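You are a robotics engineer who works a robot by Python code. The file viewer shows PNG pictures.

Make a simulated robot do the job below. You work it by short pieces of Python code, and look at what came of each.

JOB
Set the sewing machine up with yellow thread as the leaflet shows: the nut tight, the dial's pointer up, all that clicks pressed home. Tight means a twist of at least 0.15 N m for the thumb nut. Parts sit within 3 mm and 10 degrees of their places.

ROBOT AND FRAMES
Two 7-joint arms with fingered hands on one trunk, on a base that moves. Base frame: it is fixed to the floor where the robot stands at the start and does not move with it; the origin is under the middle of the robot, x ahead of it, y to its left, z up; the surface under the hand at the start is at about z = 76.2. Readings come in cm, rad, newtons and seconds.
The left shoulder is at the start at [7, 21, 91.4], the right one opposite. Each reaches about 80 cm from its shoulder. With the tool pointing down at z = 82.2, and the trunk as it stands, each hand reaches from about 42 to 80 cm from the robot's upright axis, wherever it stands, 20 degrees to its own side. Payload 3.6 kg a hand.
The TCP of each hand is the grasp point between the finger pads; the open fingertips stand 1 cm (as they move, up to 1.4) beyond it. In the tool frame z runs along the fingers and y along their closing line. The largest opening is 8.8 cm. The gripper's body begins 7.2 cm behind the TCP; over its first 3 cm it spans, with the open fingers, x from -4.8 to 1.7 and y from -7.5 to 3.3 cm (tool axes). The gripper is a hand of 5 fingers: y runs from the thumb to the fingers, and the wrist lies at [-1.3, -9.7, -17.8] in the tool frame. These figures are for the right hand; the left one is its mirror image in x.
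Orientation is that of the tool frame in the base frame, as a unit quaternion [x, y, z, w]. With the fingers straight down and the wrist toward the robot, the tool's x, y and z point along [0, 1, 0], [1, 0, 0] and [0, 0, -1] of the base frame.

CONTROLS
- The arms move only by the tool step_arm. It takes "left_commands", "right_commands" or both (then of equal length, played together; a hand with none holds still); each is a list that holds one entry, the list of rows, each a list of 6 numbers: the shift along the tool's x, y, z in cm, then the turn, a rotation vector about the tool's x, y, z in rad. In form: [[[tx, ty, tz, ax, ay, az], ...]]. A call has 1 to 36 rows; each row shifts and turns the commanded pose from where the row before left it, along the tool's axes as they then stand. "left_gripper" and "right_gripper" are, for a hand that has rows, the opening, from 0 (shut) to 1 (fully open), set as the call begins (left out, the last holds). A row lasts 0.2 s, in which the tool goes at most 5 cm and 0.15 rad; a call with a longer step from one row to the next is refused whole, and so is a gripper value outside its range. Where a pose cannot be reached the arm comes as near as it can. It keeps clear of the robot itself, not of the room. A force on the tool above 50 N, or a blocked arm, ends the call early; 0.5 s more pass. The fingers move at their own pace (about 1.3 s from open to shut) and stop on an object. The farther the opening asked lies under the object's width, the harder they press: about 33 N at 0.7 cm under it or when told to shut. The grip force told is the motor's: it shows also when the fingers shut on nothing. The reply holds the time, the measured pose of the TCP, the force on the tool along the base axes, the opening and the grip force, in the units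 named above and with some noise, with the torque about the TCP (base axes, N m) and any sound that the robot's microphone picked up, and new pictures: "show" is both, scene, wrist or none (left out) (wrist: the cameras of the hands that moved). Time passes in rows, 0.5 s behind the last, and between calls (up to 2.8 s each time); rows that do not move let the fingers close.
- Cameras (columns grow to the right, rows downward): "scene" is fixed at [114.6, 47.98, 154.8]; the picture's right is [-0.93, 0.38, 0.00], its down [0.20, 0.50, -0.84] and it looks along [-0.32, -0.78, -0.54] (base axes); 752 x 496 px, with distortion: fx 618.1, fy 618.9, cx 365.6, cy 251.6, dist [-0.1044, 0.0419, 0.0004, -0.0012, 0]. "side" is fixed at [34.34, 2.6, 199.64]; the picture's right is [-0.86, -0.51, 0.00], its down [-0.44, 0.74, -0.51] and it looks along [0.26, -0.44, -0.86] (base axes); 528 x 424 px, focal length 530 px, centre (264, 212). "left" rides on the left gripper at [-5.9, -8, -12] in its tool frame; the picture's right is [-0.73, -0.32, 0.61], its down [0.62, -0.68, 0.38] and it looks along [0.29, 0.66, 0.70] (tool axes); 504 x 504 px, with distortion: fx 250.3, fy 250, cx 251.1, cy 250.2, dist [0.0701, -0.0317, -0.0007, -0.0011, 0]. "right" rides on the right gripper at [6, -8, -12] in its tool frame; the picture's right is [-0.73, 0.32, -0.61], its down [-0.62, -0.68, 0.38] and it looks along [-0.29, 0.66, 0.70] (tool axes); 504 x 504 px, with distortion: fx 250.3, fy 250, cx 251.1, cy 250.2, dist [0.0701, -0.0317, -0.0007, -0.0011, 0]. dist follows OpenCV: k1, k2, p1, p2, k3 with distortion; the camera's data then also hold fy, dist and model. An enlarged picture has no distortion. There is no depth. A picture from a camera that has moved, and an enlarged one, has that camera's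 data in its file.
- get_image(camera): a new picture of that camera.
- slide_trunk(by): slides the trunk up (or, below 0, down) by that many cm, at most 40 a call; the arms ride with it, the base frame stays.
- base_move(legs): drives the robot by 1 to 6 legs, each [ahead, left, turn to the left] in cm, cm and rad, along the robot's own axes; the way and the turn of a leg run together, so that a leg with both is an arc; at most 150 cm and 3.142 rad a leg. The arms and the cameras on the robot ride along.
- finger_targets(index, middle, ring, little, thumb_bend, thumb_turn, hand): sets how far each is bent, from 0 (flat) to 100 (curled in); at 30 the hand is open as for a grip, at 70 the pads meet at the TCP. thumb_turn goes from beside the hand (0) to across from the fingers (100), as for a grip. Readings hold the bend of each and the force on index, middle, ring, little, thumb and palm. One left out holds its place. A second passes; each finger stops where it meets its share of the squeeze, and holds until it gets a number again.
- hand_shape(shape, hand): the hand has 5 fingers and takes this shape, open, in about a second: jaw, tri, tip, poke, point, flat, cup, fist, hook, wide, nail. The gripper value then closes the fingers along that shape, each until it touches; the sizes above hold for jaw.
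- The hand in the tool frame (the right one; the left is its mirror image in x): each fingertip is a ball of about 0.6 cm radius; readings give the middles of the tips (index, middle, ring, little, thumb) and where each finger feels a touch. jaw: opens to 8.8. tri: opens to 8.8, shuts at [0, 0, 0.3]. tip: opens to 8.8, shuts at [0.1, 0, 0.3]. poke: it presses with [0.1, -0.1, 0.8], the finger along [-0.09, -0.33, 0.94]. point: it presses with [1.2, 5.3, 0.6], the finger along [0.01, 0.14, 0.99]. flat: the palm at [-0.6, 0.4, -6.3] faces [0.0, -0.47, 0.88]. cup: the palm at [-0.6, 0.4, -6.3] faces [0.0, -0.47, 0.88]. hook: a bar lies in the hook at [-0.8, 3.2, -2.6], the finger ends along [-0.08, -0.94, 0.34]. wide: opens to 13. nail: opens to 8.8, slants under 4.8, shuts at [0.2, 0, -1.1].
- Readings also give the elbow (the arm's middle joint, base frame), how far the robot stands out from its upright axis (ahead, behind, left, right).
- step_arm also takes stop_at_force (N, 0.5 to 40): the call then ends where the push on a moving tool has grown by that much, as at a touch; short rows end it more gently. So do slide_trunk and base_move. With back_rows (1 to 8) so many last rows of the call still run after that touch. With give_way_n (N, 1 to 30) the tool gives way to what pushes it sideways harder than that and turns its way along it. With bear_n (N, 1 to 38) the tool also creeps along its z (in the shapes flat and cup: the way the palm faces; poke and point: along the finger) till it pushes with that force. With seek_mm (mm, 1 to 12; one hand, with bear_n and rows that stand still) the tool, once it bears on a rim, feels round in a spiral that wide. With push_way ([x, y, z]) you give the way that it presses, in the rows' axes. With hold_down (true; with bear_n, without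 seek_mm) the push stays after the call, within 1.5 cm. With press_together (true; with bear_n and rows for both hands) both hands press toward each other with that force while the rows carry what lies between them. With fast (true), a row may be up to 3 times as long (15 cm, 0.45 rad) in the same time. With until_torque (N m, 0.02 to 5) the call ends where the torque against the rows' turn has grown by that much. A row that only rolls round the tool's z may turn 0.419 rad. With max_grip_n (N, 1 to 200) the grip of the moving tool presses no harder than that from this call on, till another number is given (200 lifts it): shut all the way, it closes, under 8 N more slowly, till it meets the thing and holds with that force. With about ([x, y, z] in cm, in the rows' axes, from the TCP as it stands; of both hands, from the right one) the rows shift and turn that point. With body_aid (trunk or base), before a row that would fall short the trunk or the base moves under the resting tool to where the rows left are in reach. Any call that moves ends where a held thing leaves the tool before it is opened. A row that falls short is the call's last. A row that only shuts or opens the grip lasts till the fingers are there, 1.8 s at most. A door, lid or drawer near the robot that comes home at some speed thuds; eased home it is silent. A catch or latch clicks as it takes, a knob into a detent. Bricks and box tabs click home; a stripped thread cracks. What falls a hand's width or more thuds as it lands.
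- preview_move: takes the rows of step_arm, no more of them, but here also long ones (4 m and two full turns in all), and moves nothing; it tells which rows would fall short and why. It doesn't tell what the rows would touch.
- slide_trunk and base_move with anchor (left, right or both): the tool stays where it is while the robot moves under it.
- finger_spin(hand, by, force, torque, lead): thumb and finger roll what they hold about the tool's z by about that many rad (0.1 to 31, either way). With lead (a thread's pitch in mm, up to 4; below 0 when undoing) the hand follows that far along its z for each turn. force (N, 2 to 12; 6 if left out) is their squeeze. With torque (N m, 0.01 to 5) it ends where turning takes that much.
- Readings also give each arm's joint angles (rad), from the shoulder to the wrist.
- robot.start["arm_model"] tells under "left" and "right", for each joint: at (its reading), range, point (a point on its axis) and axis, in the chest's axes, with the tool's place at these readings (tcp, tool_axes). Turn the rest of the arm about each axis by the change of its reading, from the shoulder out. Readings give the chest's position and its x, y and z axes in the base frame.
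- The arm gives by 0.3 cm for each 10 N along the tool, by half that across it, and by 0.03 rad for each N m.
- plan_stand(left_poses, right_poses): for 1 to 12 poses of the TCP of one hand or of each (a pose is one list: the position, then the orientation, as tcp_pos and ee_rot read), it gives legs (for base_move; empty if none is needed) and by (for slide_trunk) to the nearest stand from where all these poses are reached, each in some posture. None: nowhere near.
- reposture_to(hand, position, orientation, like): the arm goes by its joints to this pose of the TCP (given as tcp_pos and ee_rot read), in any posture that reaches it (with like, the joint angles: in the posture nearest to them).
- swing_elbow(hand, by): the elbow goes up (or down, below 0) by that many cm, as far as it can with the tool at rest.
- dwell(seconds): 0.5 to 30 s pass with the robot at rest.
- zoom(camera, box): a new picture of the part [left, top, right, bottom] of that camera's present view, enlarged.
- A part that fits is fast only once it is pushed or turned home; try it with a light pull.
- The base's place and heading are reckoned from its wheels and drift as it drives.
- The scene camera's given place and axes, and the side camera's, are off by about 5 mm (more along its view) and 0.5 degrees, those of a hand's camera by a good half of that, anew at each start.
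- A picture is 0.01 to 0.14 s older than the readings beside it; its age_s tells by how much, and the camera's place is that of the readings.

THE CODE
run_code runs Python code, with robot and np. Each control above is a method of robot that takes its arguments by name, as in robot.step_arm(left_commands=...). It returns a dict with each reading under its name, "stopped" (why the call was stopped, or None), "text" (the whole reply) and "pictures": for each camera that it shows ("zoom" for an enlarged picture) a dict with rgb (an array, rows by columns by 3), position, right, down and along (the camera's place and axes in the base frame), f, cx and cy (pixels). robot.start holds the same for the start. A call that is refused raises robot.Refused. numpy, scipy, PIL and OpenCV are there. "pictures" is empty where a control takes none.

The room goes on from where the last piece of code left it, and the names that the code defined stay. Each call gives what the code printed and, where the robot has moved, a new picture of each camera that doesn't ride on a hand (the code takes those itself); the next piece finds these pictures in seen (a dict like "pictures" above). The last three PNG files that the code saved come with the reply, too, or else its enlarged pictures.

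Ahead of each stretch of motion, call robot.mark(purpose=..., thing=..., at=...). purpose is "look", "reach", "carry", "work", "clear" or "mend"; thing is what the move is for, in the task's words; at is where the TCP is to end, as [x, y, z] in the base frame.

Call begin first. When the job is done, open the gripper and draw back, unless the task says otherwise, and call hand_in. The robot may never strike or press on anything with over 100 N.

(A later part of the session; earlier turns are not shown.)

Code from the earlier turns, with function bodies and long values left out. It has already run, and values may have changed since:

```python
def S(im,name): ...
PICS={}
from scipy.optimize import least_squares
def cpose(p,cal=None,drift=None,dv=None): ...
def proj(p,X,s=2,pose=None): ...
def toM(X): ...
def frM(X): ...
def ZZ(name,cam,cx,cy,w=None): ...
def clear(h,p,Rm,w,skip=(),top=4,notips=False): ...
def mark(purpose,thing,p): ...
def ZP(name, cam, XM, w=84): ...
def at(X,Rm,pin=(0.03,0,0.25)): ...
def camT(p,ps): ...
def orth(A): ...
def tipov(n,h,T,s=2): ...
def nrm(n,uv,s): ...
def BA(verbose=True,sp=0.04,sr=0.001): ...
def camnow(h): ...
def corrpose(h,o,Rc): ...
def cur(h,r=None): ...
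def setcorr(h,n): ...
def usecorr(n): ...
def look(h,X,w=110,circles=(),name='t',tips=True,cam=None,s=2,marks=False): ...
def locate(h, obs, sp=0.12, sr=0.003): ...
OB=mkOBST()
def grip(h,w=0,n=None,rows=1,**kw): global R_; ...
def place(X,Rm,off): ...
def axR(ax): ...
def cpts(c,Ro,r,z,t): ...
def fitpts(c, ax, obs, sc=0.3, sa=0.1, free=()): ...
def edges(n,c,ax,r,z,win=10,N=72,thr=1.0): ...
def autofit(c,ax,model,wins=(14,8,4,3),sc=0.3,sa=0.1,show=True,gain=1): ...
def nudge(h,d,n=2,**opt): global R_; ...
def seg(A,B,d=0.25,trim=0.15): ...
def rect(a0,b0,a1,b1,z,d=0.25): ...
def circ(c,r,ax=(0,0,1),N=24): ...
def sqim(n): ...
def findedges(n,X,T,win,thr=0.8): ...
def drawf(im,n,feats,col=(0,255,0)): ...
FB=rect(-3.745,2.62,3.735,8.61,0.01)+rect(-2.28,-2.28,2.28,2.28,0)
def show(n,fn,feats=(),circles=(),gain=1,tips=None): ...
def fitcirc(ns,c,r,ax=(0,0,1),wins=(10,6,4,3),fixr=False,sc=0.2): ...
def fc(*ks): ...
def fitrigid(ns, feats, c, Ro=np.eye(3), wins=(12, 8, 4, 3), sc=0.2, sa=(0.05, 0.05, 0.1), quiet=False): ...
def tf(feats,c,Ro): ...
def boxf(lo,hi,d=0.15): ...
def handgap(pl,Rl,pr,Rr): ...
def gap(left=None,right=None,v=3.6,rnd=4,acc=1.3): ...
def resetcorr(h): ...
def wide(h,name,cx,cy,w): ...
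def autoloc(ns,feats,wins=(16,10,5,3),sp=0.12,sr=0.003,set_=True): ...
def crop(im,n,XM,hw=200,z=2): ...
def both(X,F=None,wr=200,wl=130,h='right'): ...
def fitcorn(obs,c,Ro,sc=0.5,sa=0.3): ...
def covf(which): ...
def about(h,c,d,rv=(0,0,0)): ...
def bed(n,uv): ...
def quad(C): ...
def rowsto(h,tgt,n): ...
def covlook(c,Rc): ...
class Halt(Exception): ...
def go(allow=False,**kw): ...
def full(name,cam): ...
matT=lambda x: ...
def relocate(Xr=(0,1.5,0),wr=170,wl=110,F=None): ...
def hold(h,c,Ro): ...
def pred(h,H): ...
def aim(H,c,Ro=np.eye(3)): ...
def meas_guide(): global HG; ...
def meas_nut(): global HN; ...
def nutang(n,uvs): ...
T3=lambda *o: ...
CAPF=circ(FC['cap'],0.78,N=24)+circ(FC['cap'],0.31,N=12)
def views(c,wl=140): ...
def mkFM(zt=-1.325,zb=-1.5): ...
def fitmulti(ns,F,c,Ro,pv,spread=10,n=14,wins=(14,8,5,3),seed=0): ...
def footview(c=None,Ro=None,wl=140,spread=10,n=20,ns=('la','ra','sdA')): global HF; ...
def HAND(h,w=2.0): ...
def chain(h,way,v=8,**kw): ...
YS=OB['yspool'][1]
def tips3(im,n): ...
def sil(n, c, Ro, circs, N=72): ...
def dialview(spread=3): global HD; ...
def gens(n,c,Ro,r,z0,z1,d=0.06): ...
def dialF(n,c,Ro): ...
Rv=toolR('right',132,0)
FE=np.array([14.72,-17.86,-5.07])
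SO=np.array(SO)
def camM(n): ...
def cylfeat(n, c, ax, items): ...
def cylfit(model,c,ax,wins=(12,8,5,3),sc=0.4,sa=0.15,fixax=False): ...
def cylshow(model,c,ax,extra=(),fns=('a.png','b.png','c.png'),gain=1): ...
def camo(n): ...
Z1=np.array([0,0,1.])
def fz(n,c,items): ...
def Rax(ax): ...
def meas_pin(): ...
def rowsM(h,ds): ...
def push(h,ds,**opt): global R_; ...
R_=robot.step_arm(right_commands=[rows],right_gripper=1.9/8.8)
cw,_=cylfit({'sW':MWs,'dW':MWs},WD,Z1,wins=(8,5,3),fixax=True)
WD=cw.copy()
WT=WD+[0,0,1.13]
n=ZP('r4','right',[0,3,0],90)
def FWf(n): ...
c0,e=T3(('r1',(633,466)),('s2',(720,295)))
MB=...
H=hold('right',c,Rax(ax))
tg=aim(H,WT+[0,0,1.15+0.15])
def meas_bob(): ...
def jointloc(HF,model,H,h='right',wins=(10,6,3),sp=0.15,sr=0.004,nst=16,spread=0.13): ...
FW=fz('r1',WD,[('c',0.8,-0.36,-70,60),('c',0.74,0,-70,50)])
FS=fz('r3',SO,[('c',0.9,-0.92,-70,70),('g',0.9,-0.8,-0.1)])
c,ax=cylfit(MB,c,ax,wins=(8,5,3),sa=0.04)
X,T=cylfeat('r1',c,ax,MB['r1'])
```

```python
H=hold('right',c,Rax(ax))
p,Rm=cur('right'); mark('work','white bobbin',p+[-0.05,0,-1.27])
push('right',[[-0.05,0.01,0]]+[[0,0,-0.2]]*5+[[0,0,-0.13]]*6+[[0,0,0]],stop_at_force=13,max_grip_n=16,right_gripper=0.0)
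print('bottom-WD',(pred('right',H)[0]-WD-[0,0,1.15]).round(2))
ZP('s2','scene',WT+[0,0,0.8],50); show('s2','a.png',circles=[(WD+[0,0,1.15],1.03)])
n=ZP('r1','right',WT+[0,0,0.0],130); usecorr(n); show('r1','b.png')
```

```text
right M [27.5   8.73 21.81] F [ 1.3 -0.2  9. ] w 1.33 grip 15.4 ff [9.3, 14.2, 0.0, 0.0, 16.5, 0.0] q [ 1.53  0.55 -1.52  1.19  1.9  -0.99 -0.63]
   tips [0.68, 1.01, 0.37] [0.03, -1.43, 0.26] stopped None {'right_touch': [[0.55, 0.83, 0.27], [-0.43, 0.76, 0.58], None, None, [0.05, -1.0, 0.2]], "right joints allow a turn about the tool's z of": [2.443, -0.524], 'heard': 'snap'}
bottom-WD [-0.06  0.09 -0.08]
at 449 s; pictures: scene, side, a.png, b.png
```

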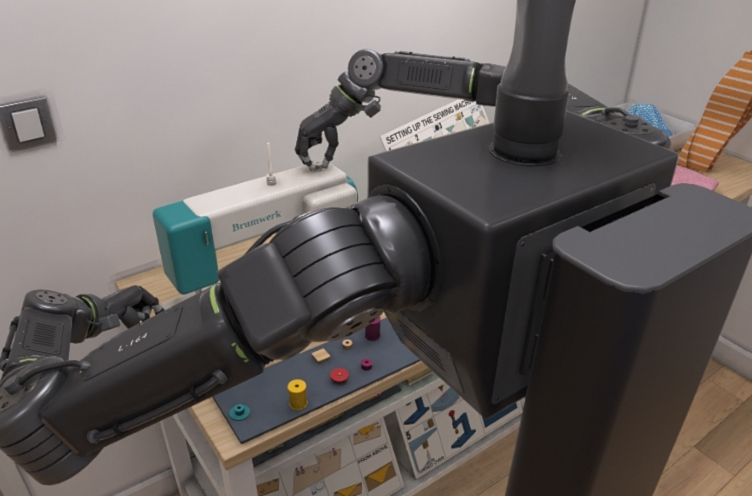

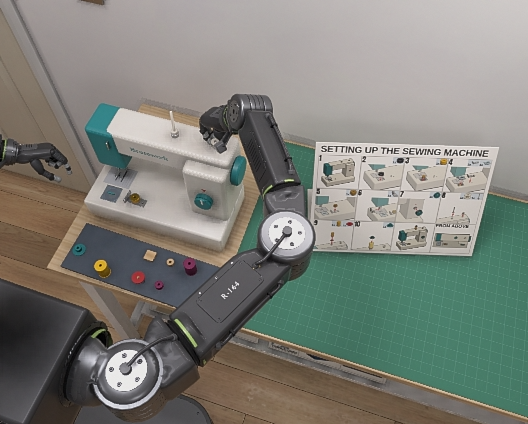

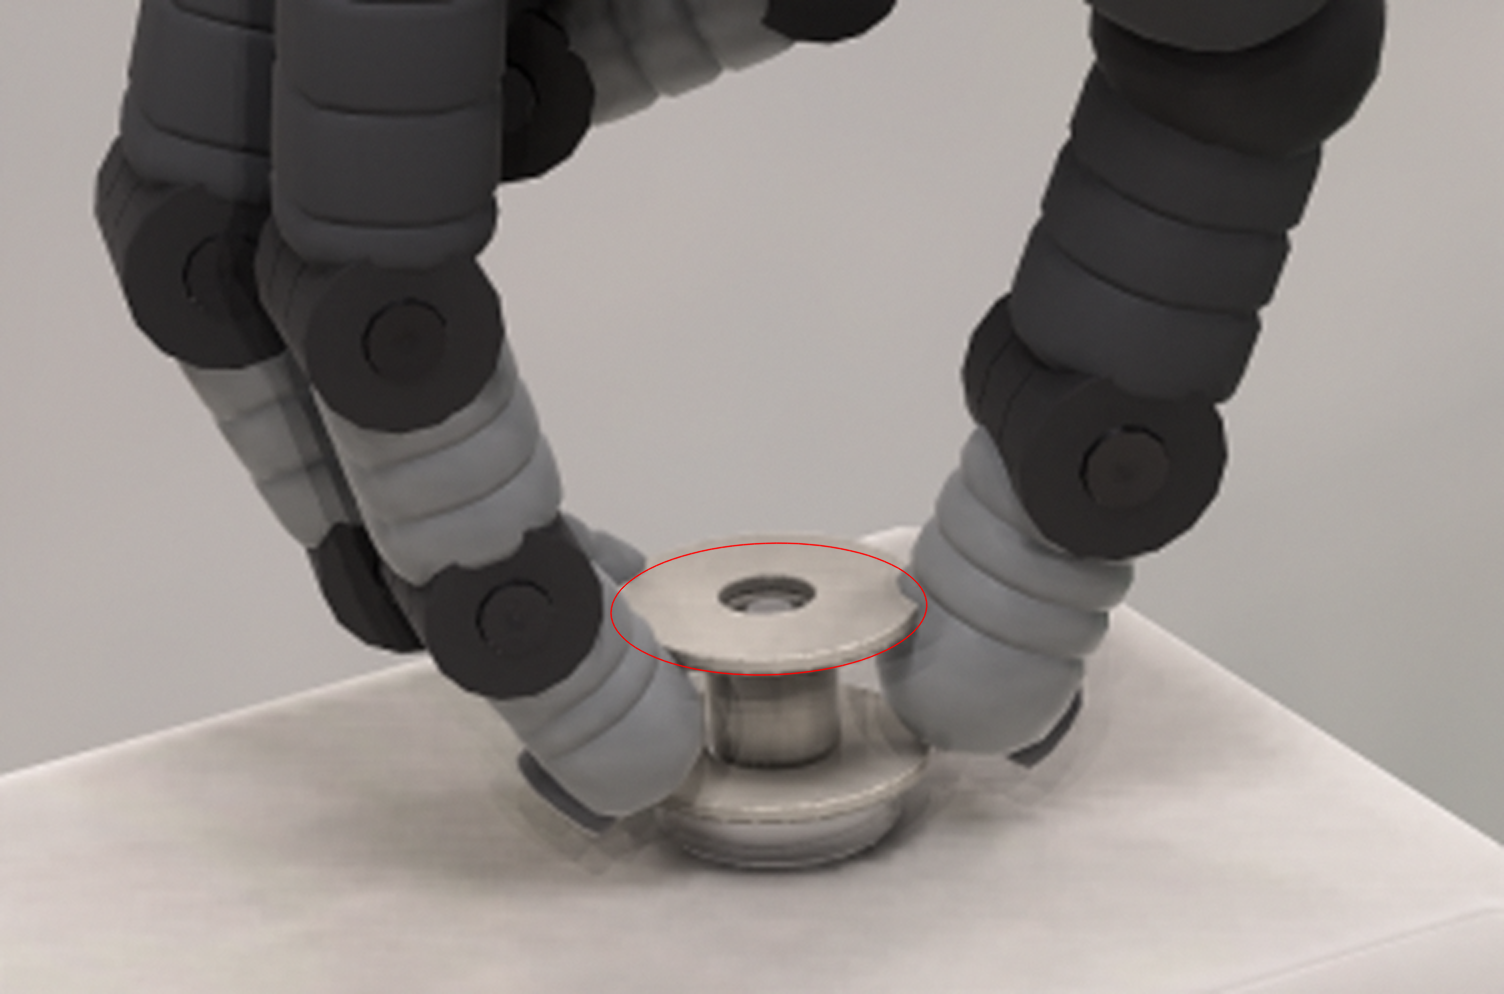

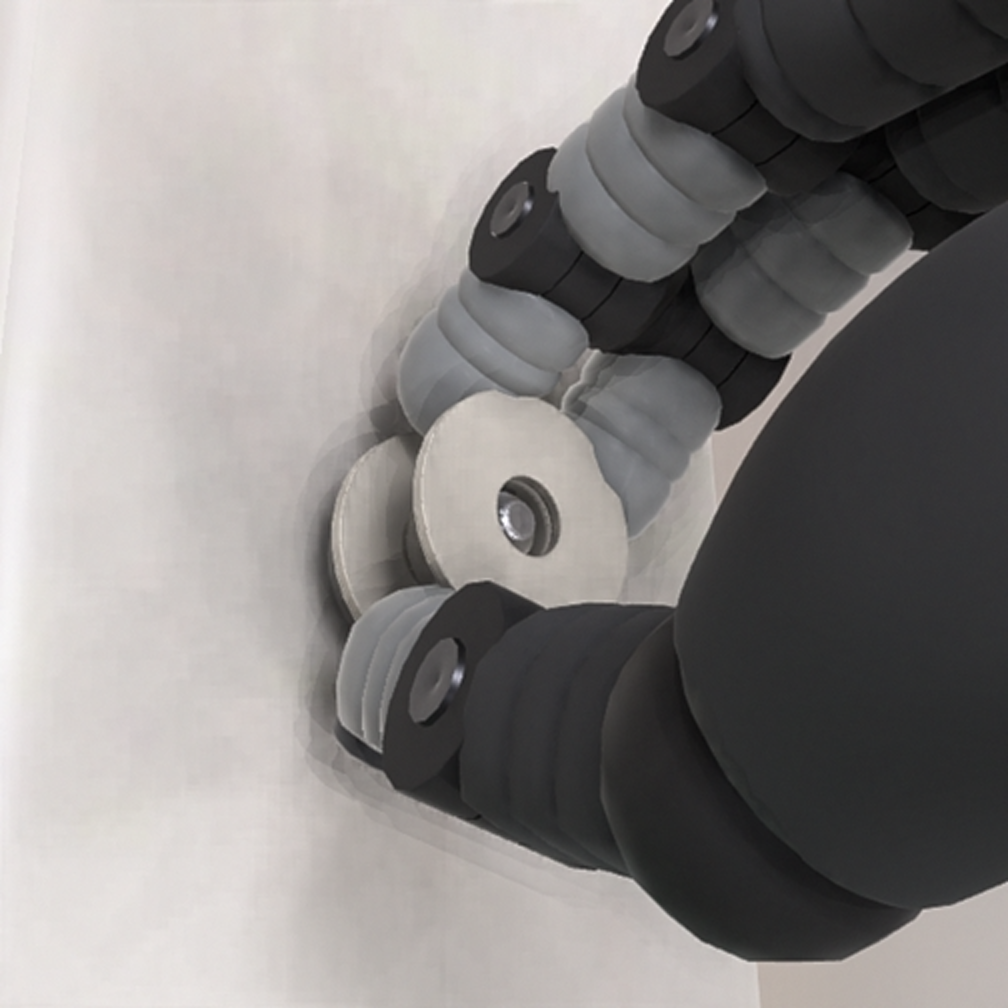

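```python
push('right',[[0,0,0.25],[0,0,0.25],[0,0,0.22]]+[[0,0,0]]*3)
ZP('s2','scene',WT+[0,0,0.8],50); show('s2','a.png',circles=[(WD+[0,0,1.15],1.03)])
```

```text
right M [27.41  8.62 21.96] F [ 1.  -1.8 -3.2] w 1.32 grip 15.8 ff [8.1, 7.9, 0.0, 0.0, 14.1, 0.1] q [ 1.53  0.55 -1.52  1.2   1.9  -0.99 -0.62]
   tips [0.77, 1.2, 0.29] [0.03, -1.43, 0.26] stopped None {'left_mean force': [-0.06, 0.07, 0.07], 'right_mean force': [-0.99, 0.72, -1.45], 'right_touch': [[0.5, 0.81, 0.29], [-0.54, 0.7, 0.54], None, None, [0.03, -0.98, 0.18]], "right joints allow a turn about the tool's z of": [2.443, -0.524]}
at 450 s; pictures: scene, side, a.png
```

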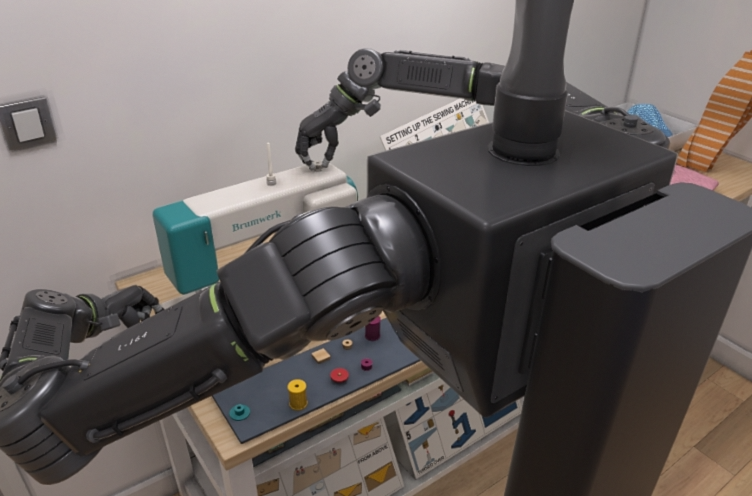

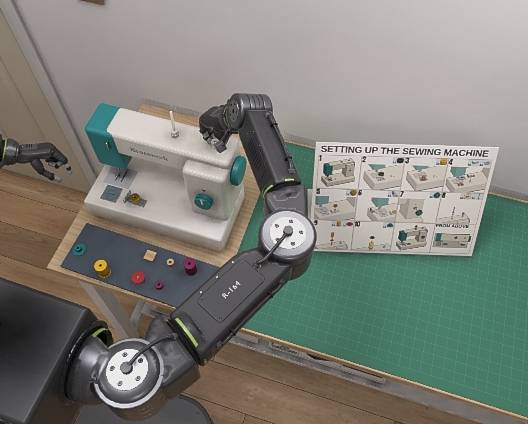

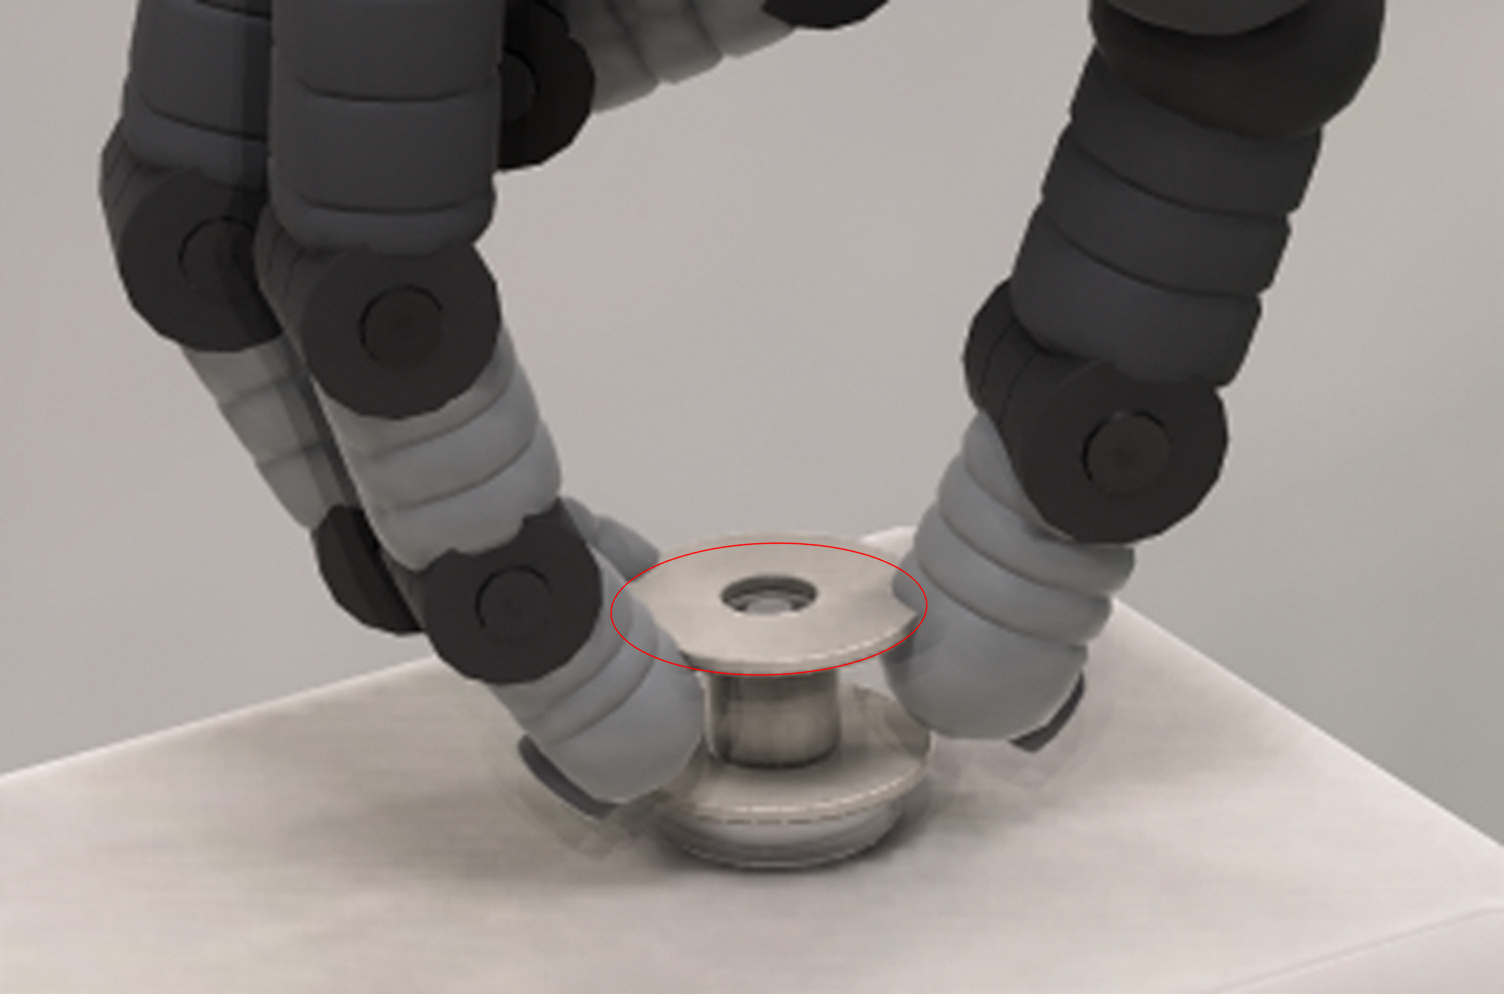

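```python
OB['wbob']=('c',WD.copy(),1.04,20.9,22.15)
Rb=Rv
tgF=at(FE+[0,0,-0.1],Rb,(0.0,0.05,0.26))
for w in (4.4,3.0): print(w,clear('right',tgF[0],tgF[1],w,top=5))
p,Rm=cur('right')
Wy=[(p+[0,0,4.0],Rm),(np.array([25,-4,25.5]),Rm),(np.array([16,-16,8.]),Rb),(tgF[0]+[0,0,2.0],Rb)]
go(right=Wy,rw=4.4,rnd=3,v=4,dry=True)
ZZ('lf','side',352,236,100); show('lf','a.png')
ZP('s1','scene',FE,50); show('s1','b.png',circles=[(FE,1.61),(FE+[0,0,-0.2],1.61)])
```

```text
4.4 [(0.42, 'felt', 'idist'), (0.46, 'table', 'idist'), (2.33, 'block', 'mdist'), (2.59, 'pbob', 'tdist'), (4.89, 'yspool', 'iprox')]
3.0 [(-0.28, 'felt', 'idist'), (0.46, 'table', 'idist'), (2.76, 'block', 'mmid'), (2.8, 'pbob', 'tdist'), (4.92, 'yspool', 'iprox')]
right 16 rows [(0.52, 'arm', 'tdist', 0), (0.99, 'wbob', 'tdist', 0), (1.31, 'winder', 'tdist', 0)]
every row is in reach
right fingertips at the last pose, as now bent (base frame): [[90.0, -26.6, 80.1], [89.0, -27.8, 80.1], [87.1, -28.1, 85.9], [86.4, -28.9, 86.3], [87.5, -25.8, 80.2]]
at 450 s; pictures: scene, side, a.png, b.png
```

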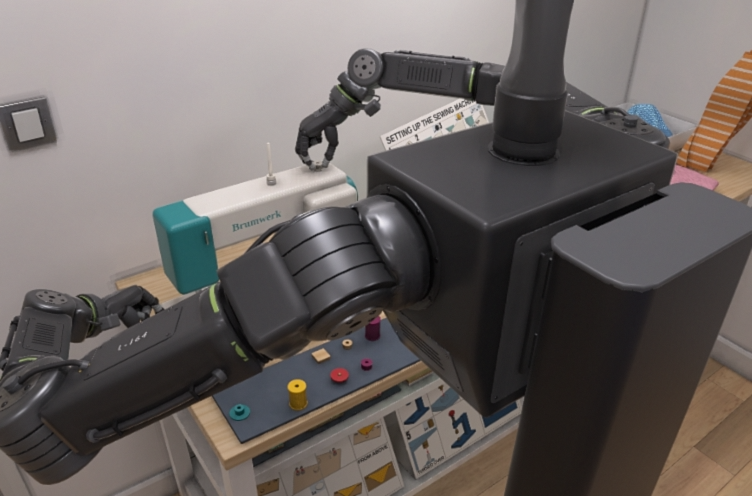

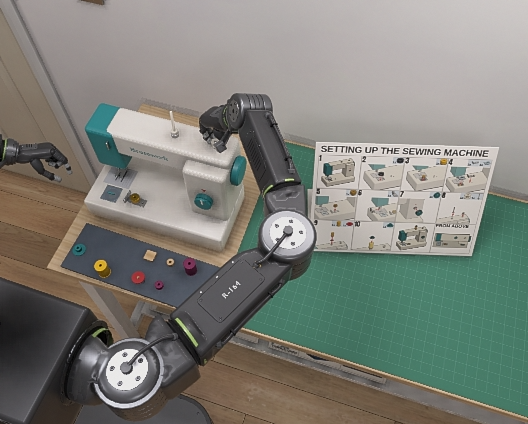

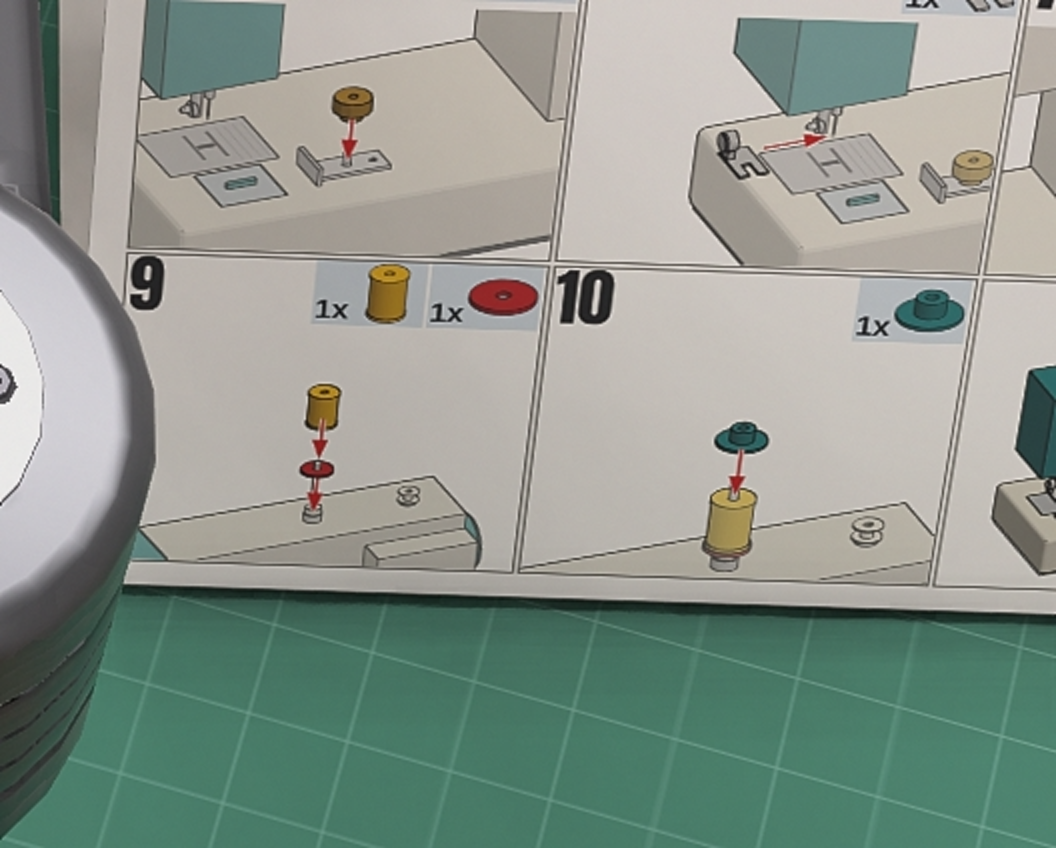

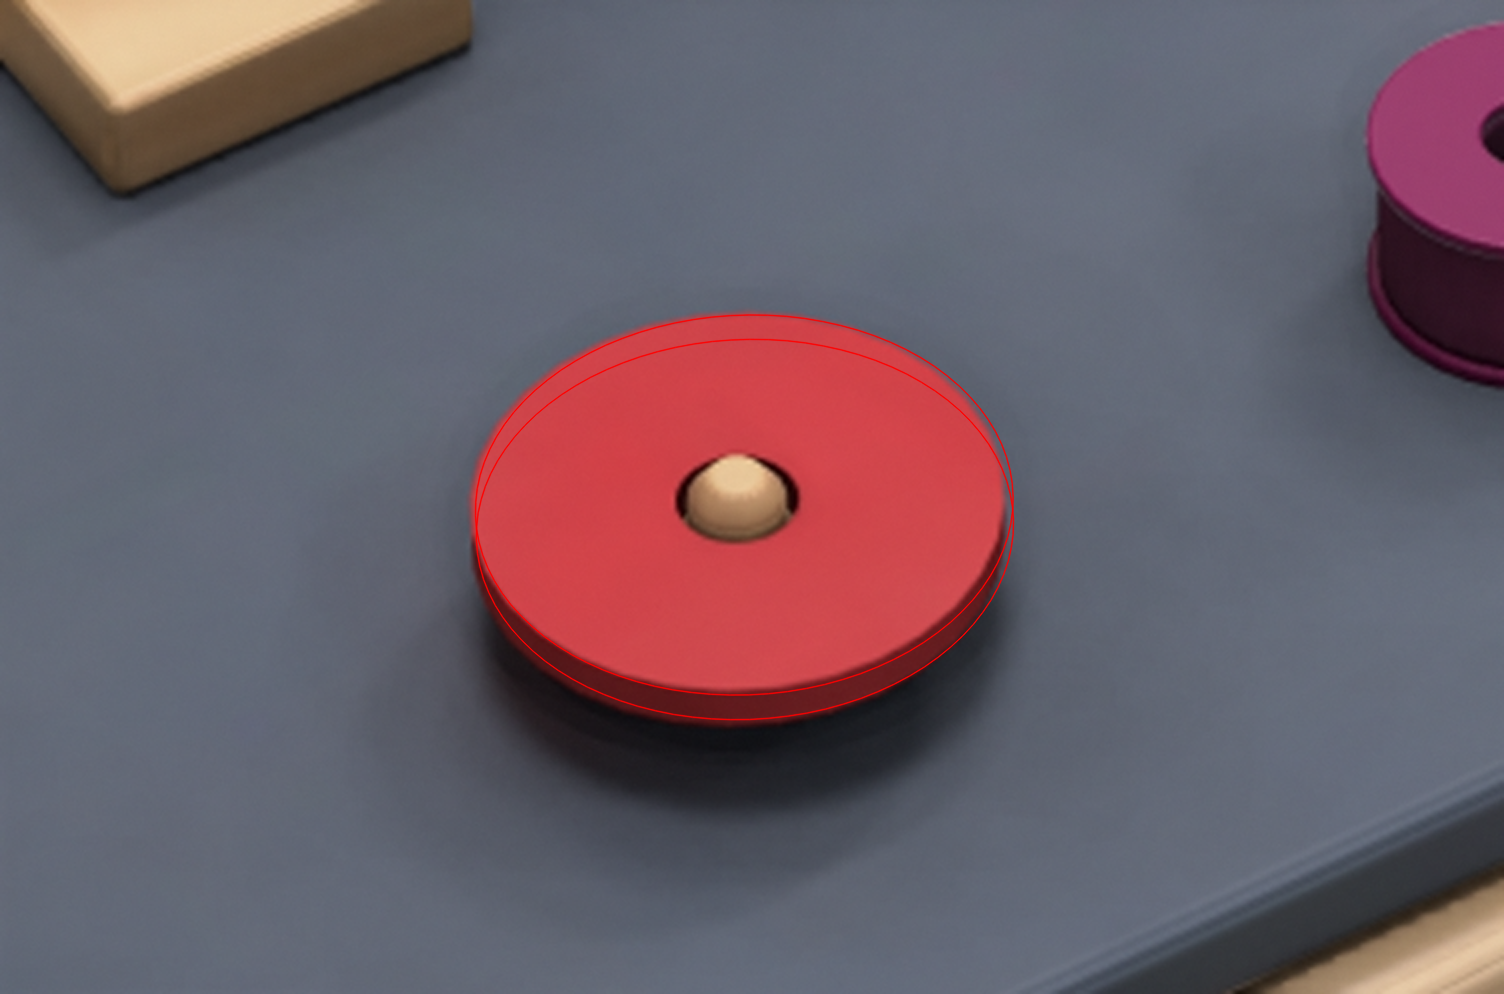

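```python
tgF=at(FE+[0,0,-0.14],Rb,(0.0,0.05,0.27))
p,Rm=cur('right')
mark('clear','white bobbin',p+[0,0,4])
grip('right',4.3,rows=1)
Wy=[(p+[0,0,4.5],Rm),(np.array([25,-4,25.5]),Rm),(np.array([16,-16,8.]),Rb),(tgF[0]+[0,0,1.8],Rb)]
mark('reach','red felt',tgF[0])
go(right=Wy,rnd=3,v=4,pad=1)
n=ZP('r1','right',FE,170); usecorr(n); n=ZP('r3','right',[3,-17,-3],200); usecorr(n); n=ZP('r2','right',[0,0,0],110); usecorr(n)
FM=circ(FE,1.6,(0,0,1),72)+circ(np.array(YS),1.51,(0,0,1),36)+list(CAPF)+list(FB)
autoloc(['r1','r3','r2'],FM)
for n,fn in zip(['r1','r3'],['a.png','b.png']): im=show(n,None,feats=FM); S(tips3(im,n),fn)
ZP('s1','scene',(SO+WD)/2+[0,0,2],130); show('s1','c.png')
```

```text
right M [27.37  8.69 22.06] F [ 0.  -0.3  0.2] w 4.28 grip 0.1 ff [0.0, 0.0, 0.1, 0.1, 0.0, 0.0] q [ 1.53  0.55 -1.52  1.2   1.9  -0.99 -0.62]
   tips [0.72, 2.67, 0.33] [0.0, -2.85, 0.07] stopped None {'left_mean force': [-0.11, 0.11, -0.13], 'right_mean force': [-0.35, 0.76, -0.78], "right joints allow a turn about the tool's z of": [2.443, -0.524]}
right M [ 14.66 -18.06  -2.95] F [0.6 0.5 0. ] w 4.33 grip 0.0 ff [0.0, 0.1, 0.0, 0.1, 0.0, 0.1] q [ 1.02  0.47 -1.89  1.97  0.25 -0.98  1.22]
   tips [0.72, 2.67, 0.33] [0.0, -2.85, 0.07] stopped None {"right joints allow a turn about the tool's z of": [0.524, -0.873]}
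right located: inliers 191 / 199 of 320; corr right tcp shift [-0.173 -0.104  0.152] total [-0.06 -0.13 -0.13] [-0.05  0.1  -0.14]
at 455 s; pictures: scene, side, a.png, b.png, c.png
```

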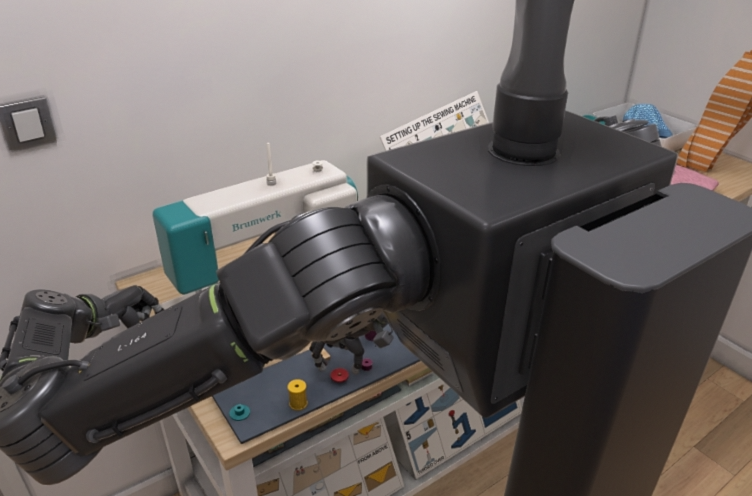

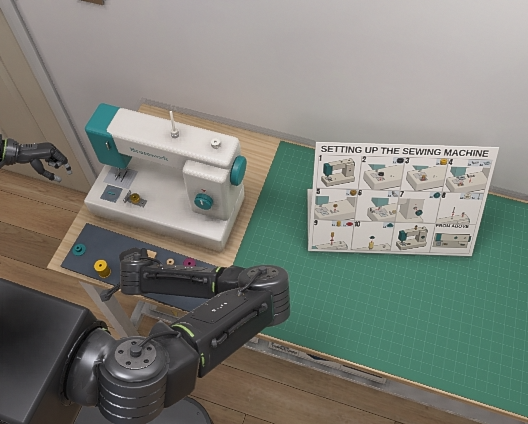

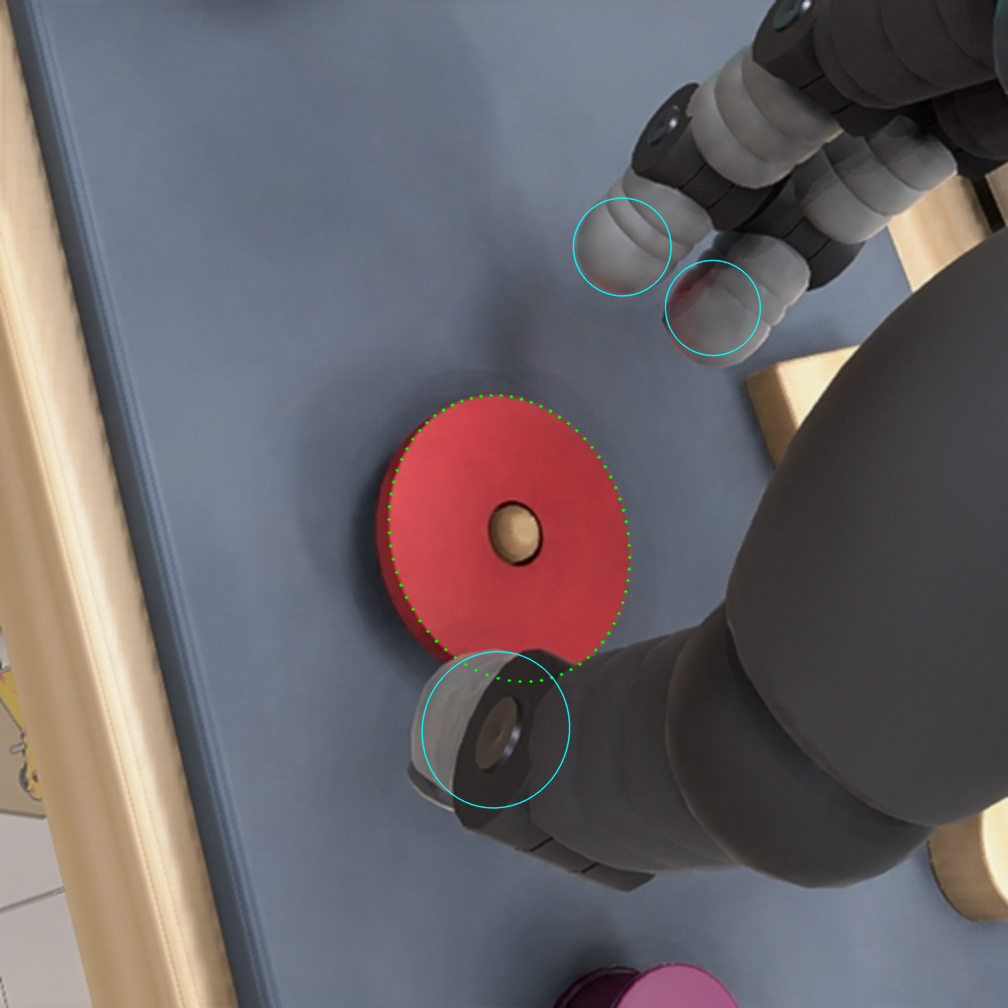

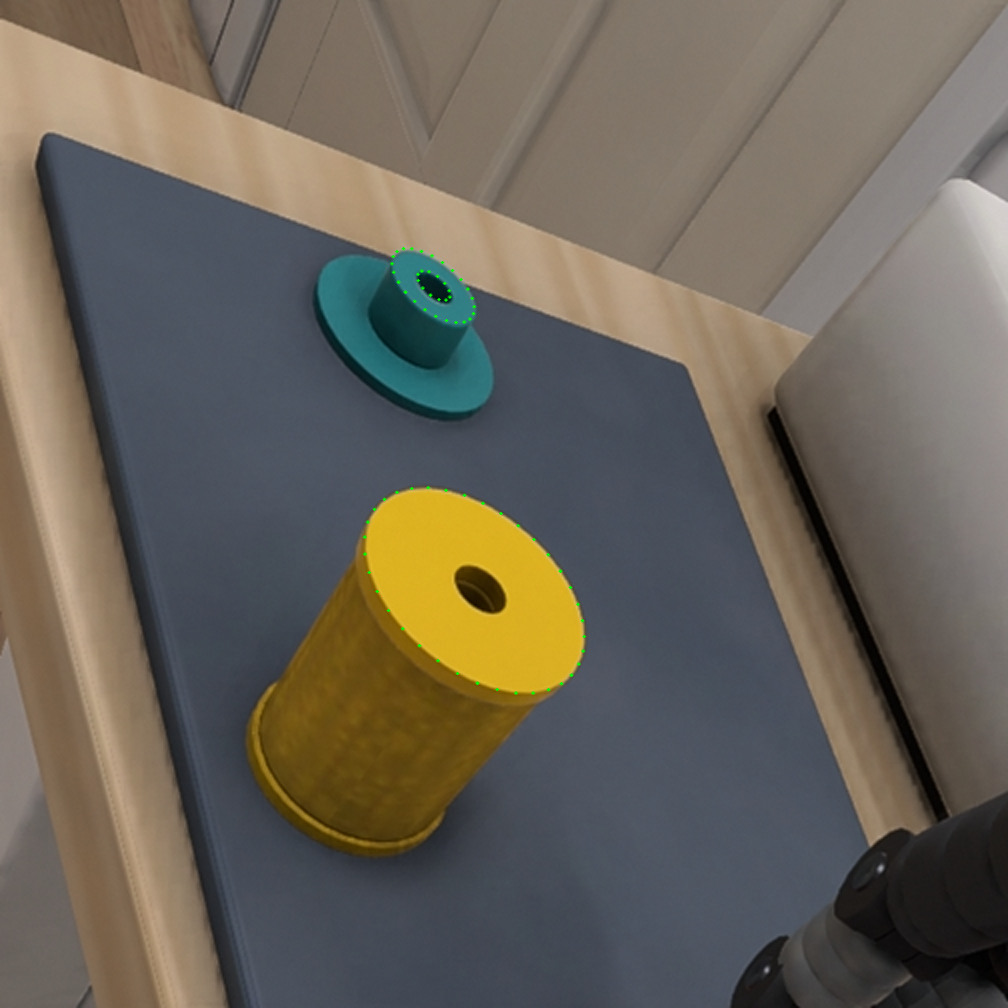

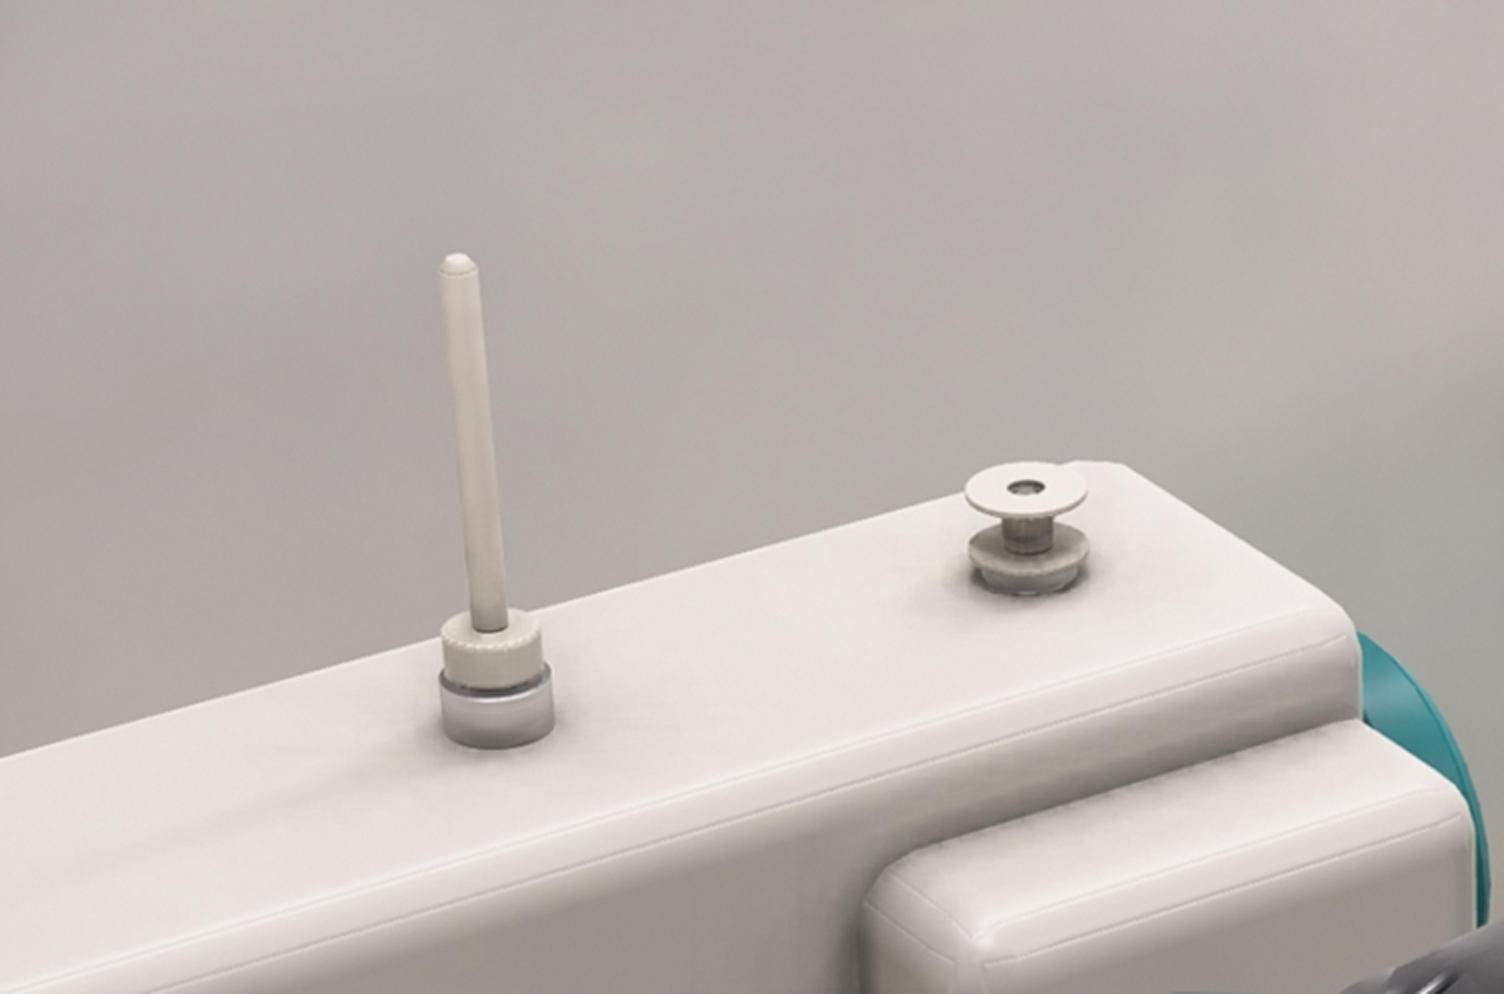

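```python
ZP('sP','scene',SO+[0,0,3.6],100); ZP('dP','side',SO+[0,0,3.6],60); ZP('sP2','scene',SO+[0,0,6.8],50)
MPf={'sP':[('g',0.3,0.3,5.9),('c',0.79,-0.77,-70,70),('g',0.8,-0.7,-0.1),('c',0.79,-0.02,95,150),('c',0.79,-0.02,-150,-95)],
     'dP':[('g',0.3,1.0,5.9),('c',0.79,-0.77,-70,70),('c',0.79,-0.02,95,150),('c',0.79,-0.02,-150,-95)]}
cP,aP=cylfit(MPf,SO+[0,0,0.87],Z1,wins=(8,5,3),sa=0.05); cylshow(MPf,cP,aP,extra=[(cP+6.26*aP,0.15)])
print('top',cP+6.26*aP)
tgF=at(FE+[0,0,-0.14],Rb,(0.0,0.02,0.27))
mark('reach','red felt',tgF[0])
go(right=[tgF],rw=3.9,v=0.7,pad=2,opt=dict(stop_at_force=2.5),allow=True)
n=ZP('r1','right',FE,170); usecorr(n); n=ZP('r3','right',[3,-17,-3],200); usecorr(n); n=ZP('r2','right',[0,0,0],110); usecorr(n)
autoloc(['r1','r3','r2'],FM)
ZP('s1','scene',FE,60); im=show('s1',None,circles=[(FE,1.6)]); S(tips3(im,'s1'),'c.png')
p,Rm=cur('right'); print(p, Rm.T@(FE+[0,0,-0.14]-p), R_['right_fingertips'])
```

```text
c [17.542  8.741 22.252] ax [0.005 0.018 1.   ] tilt 1.1 inl 242 / 266
top [17.57192988  8.8563419  28.51091188]
right M [ 14.85 -17.81  -4.96] F [-0.1 -1.2  0.4] w 3.92 grip 0.1 ff [0.0, 0.0, 0.0, 0.0, 0.1, 0.0] q [ 0.99  0.46 -1.9   1.91  0.22 -0.92  1.21]
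   tips [0.78, 2.49, 0.35] [0.0, -2.59, 0.2] stopped None {'left_mean force': [0.18, 0.02, -0.15], 'right_mean force': [0.11, -0.02, -0.33], "right joints allow a turn about the tool's z of": [0.524, -0.873]}
right located: inliers 251 / 269 of 320; corr right tcp shift [-0.094 -0.082  0.008] total [-0.15 -0.21 -0.12] [ 0.01  0.16 -0.04]
[ 14.75489518 -17.8961612   -4.94732175] [-0.0006078   0.05047469  0.26263493] [[0.78, 2.49, 0.35], [-0.73, 2.48, 0.32], [-2.12, -0.57, -4.65], [-2.99, -0.69, -5.16], [0.0, -2.59, 0.2]]
at 457 s; pictures: scene, side, a.png, b.png, c.png
```

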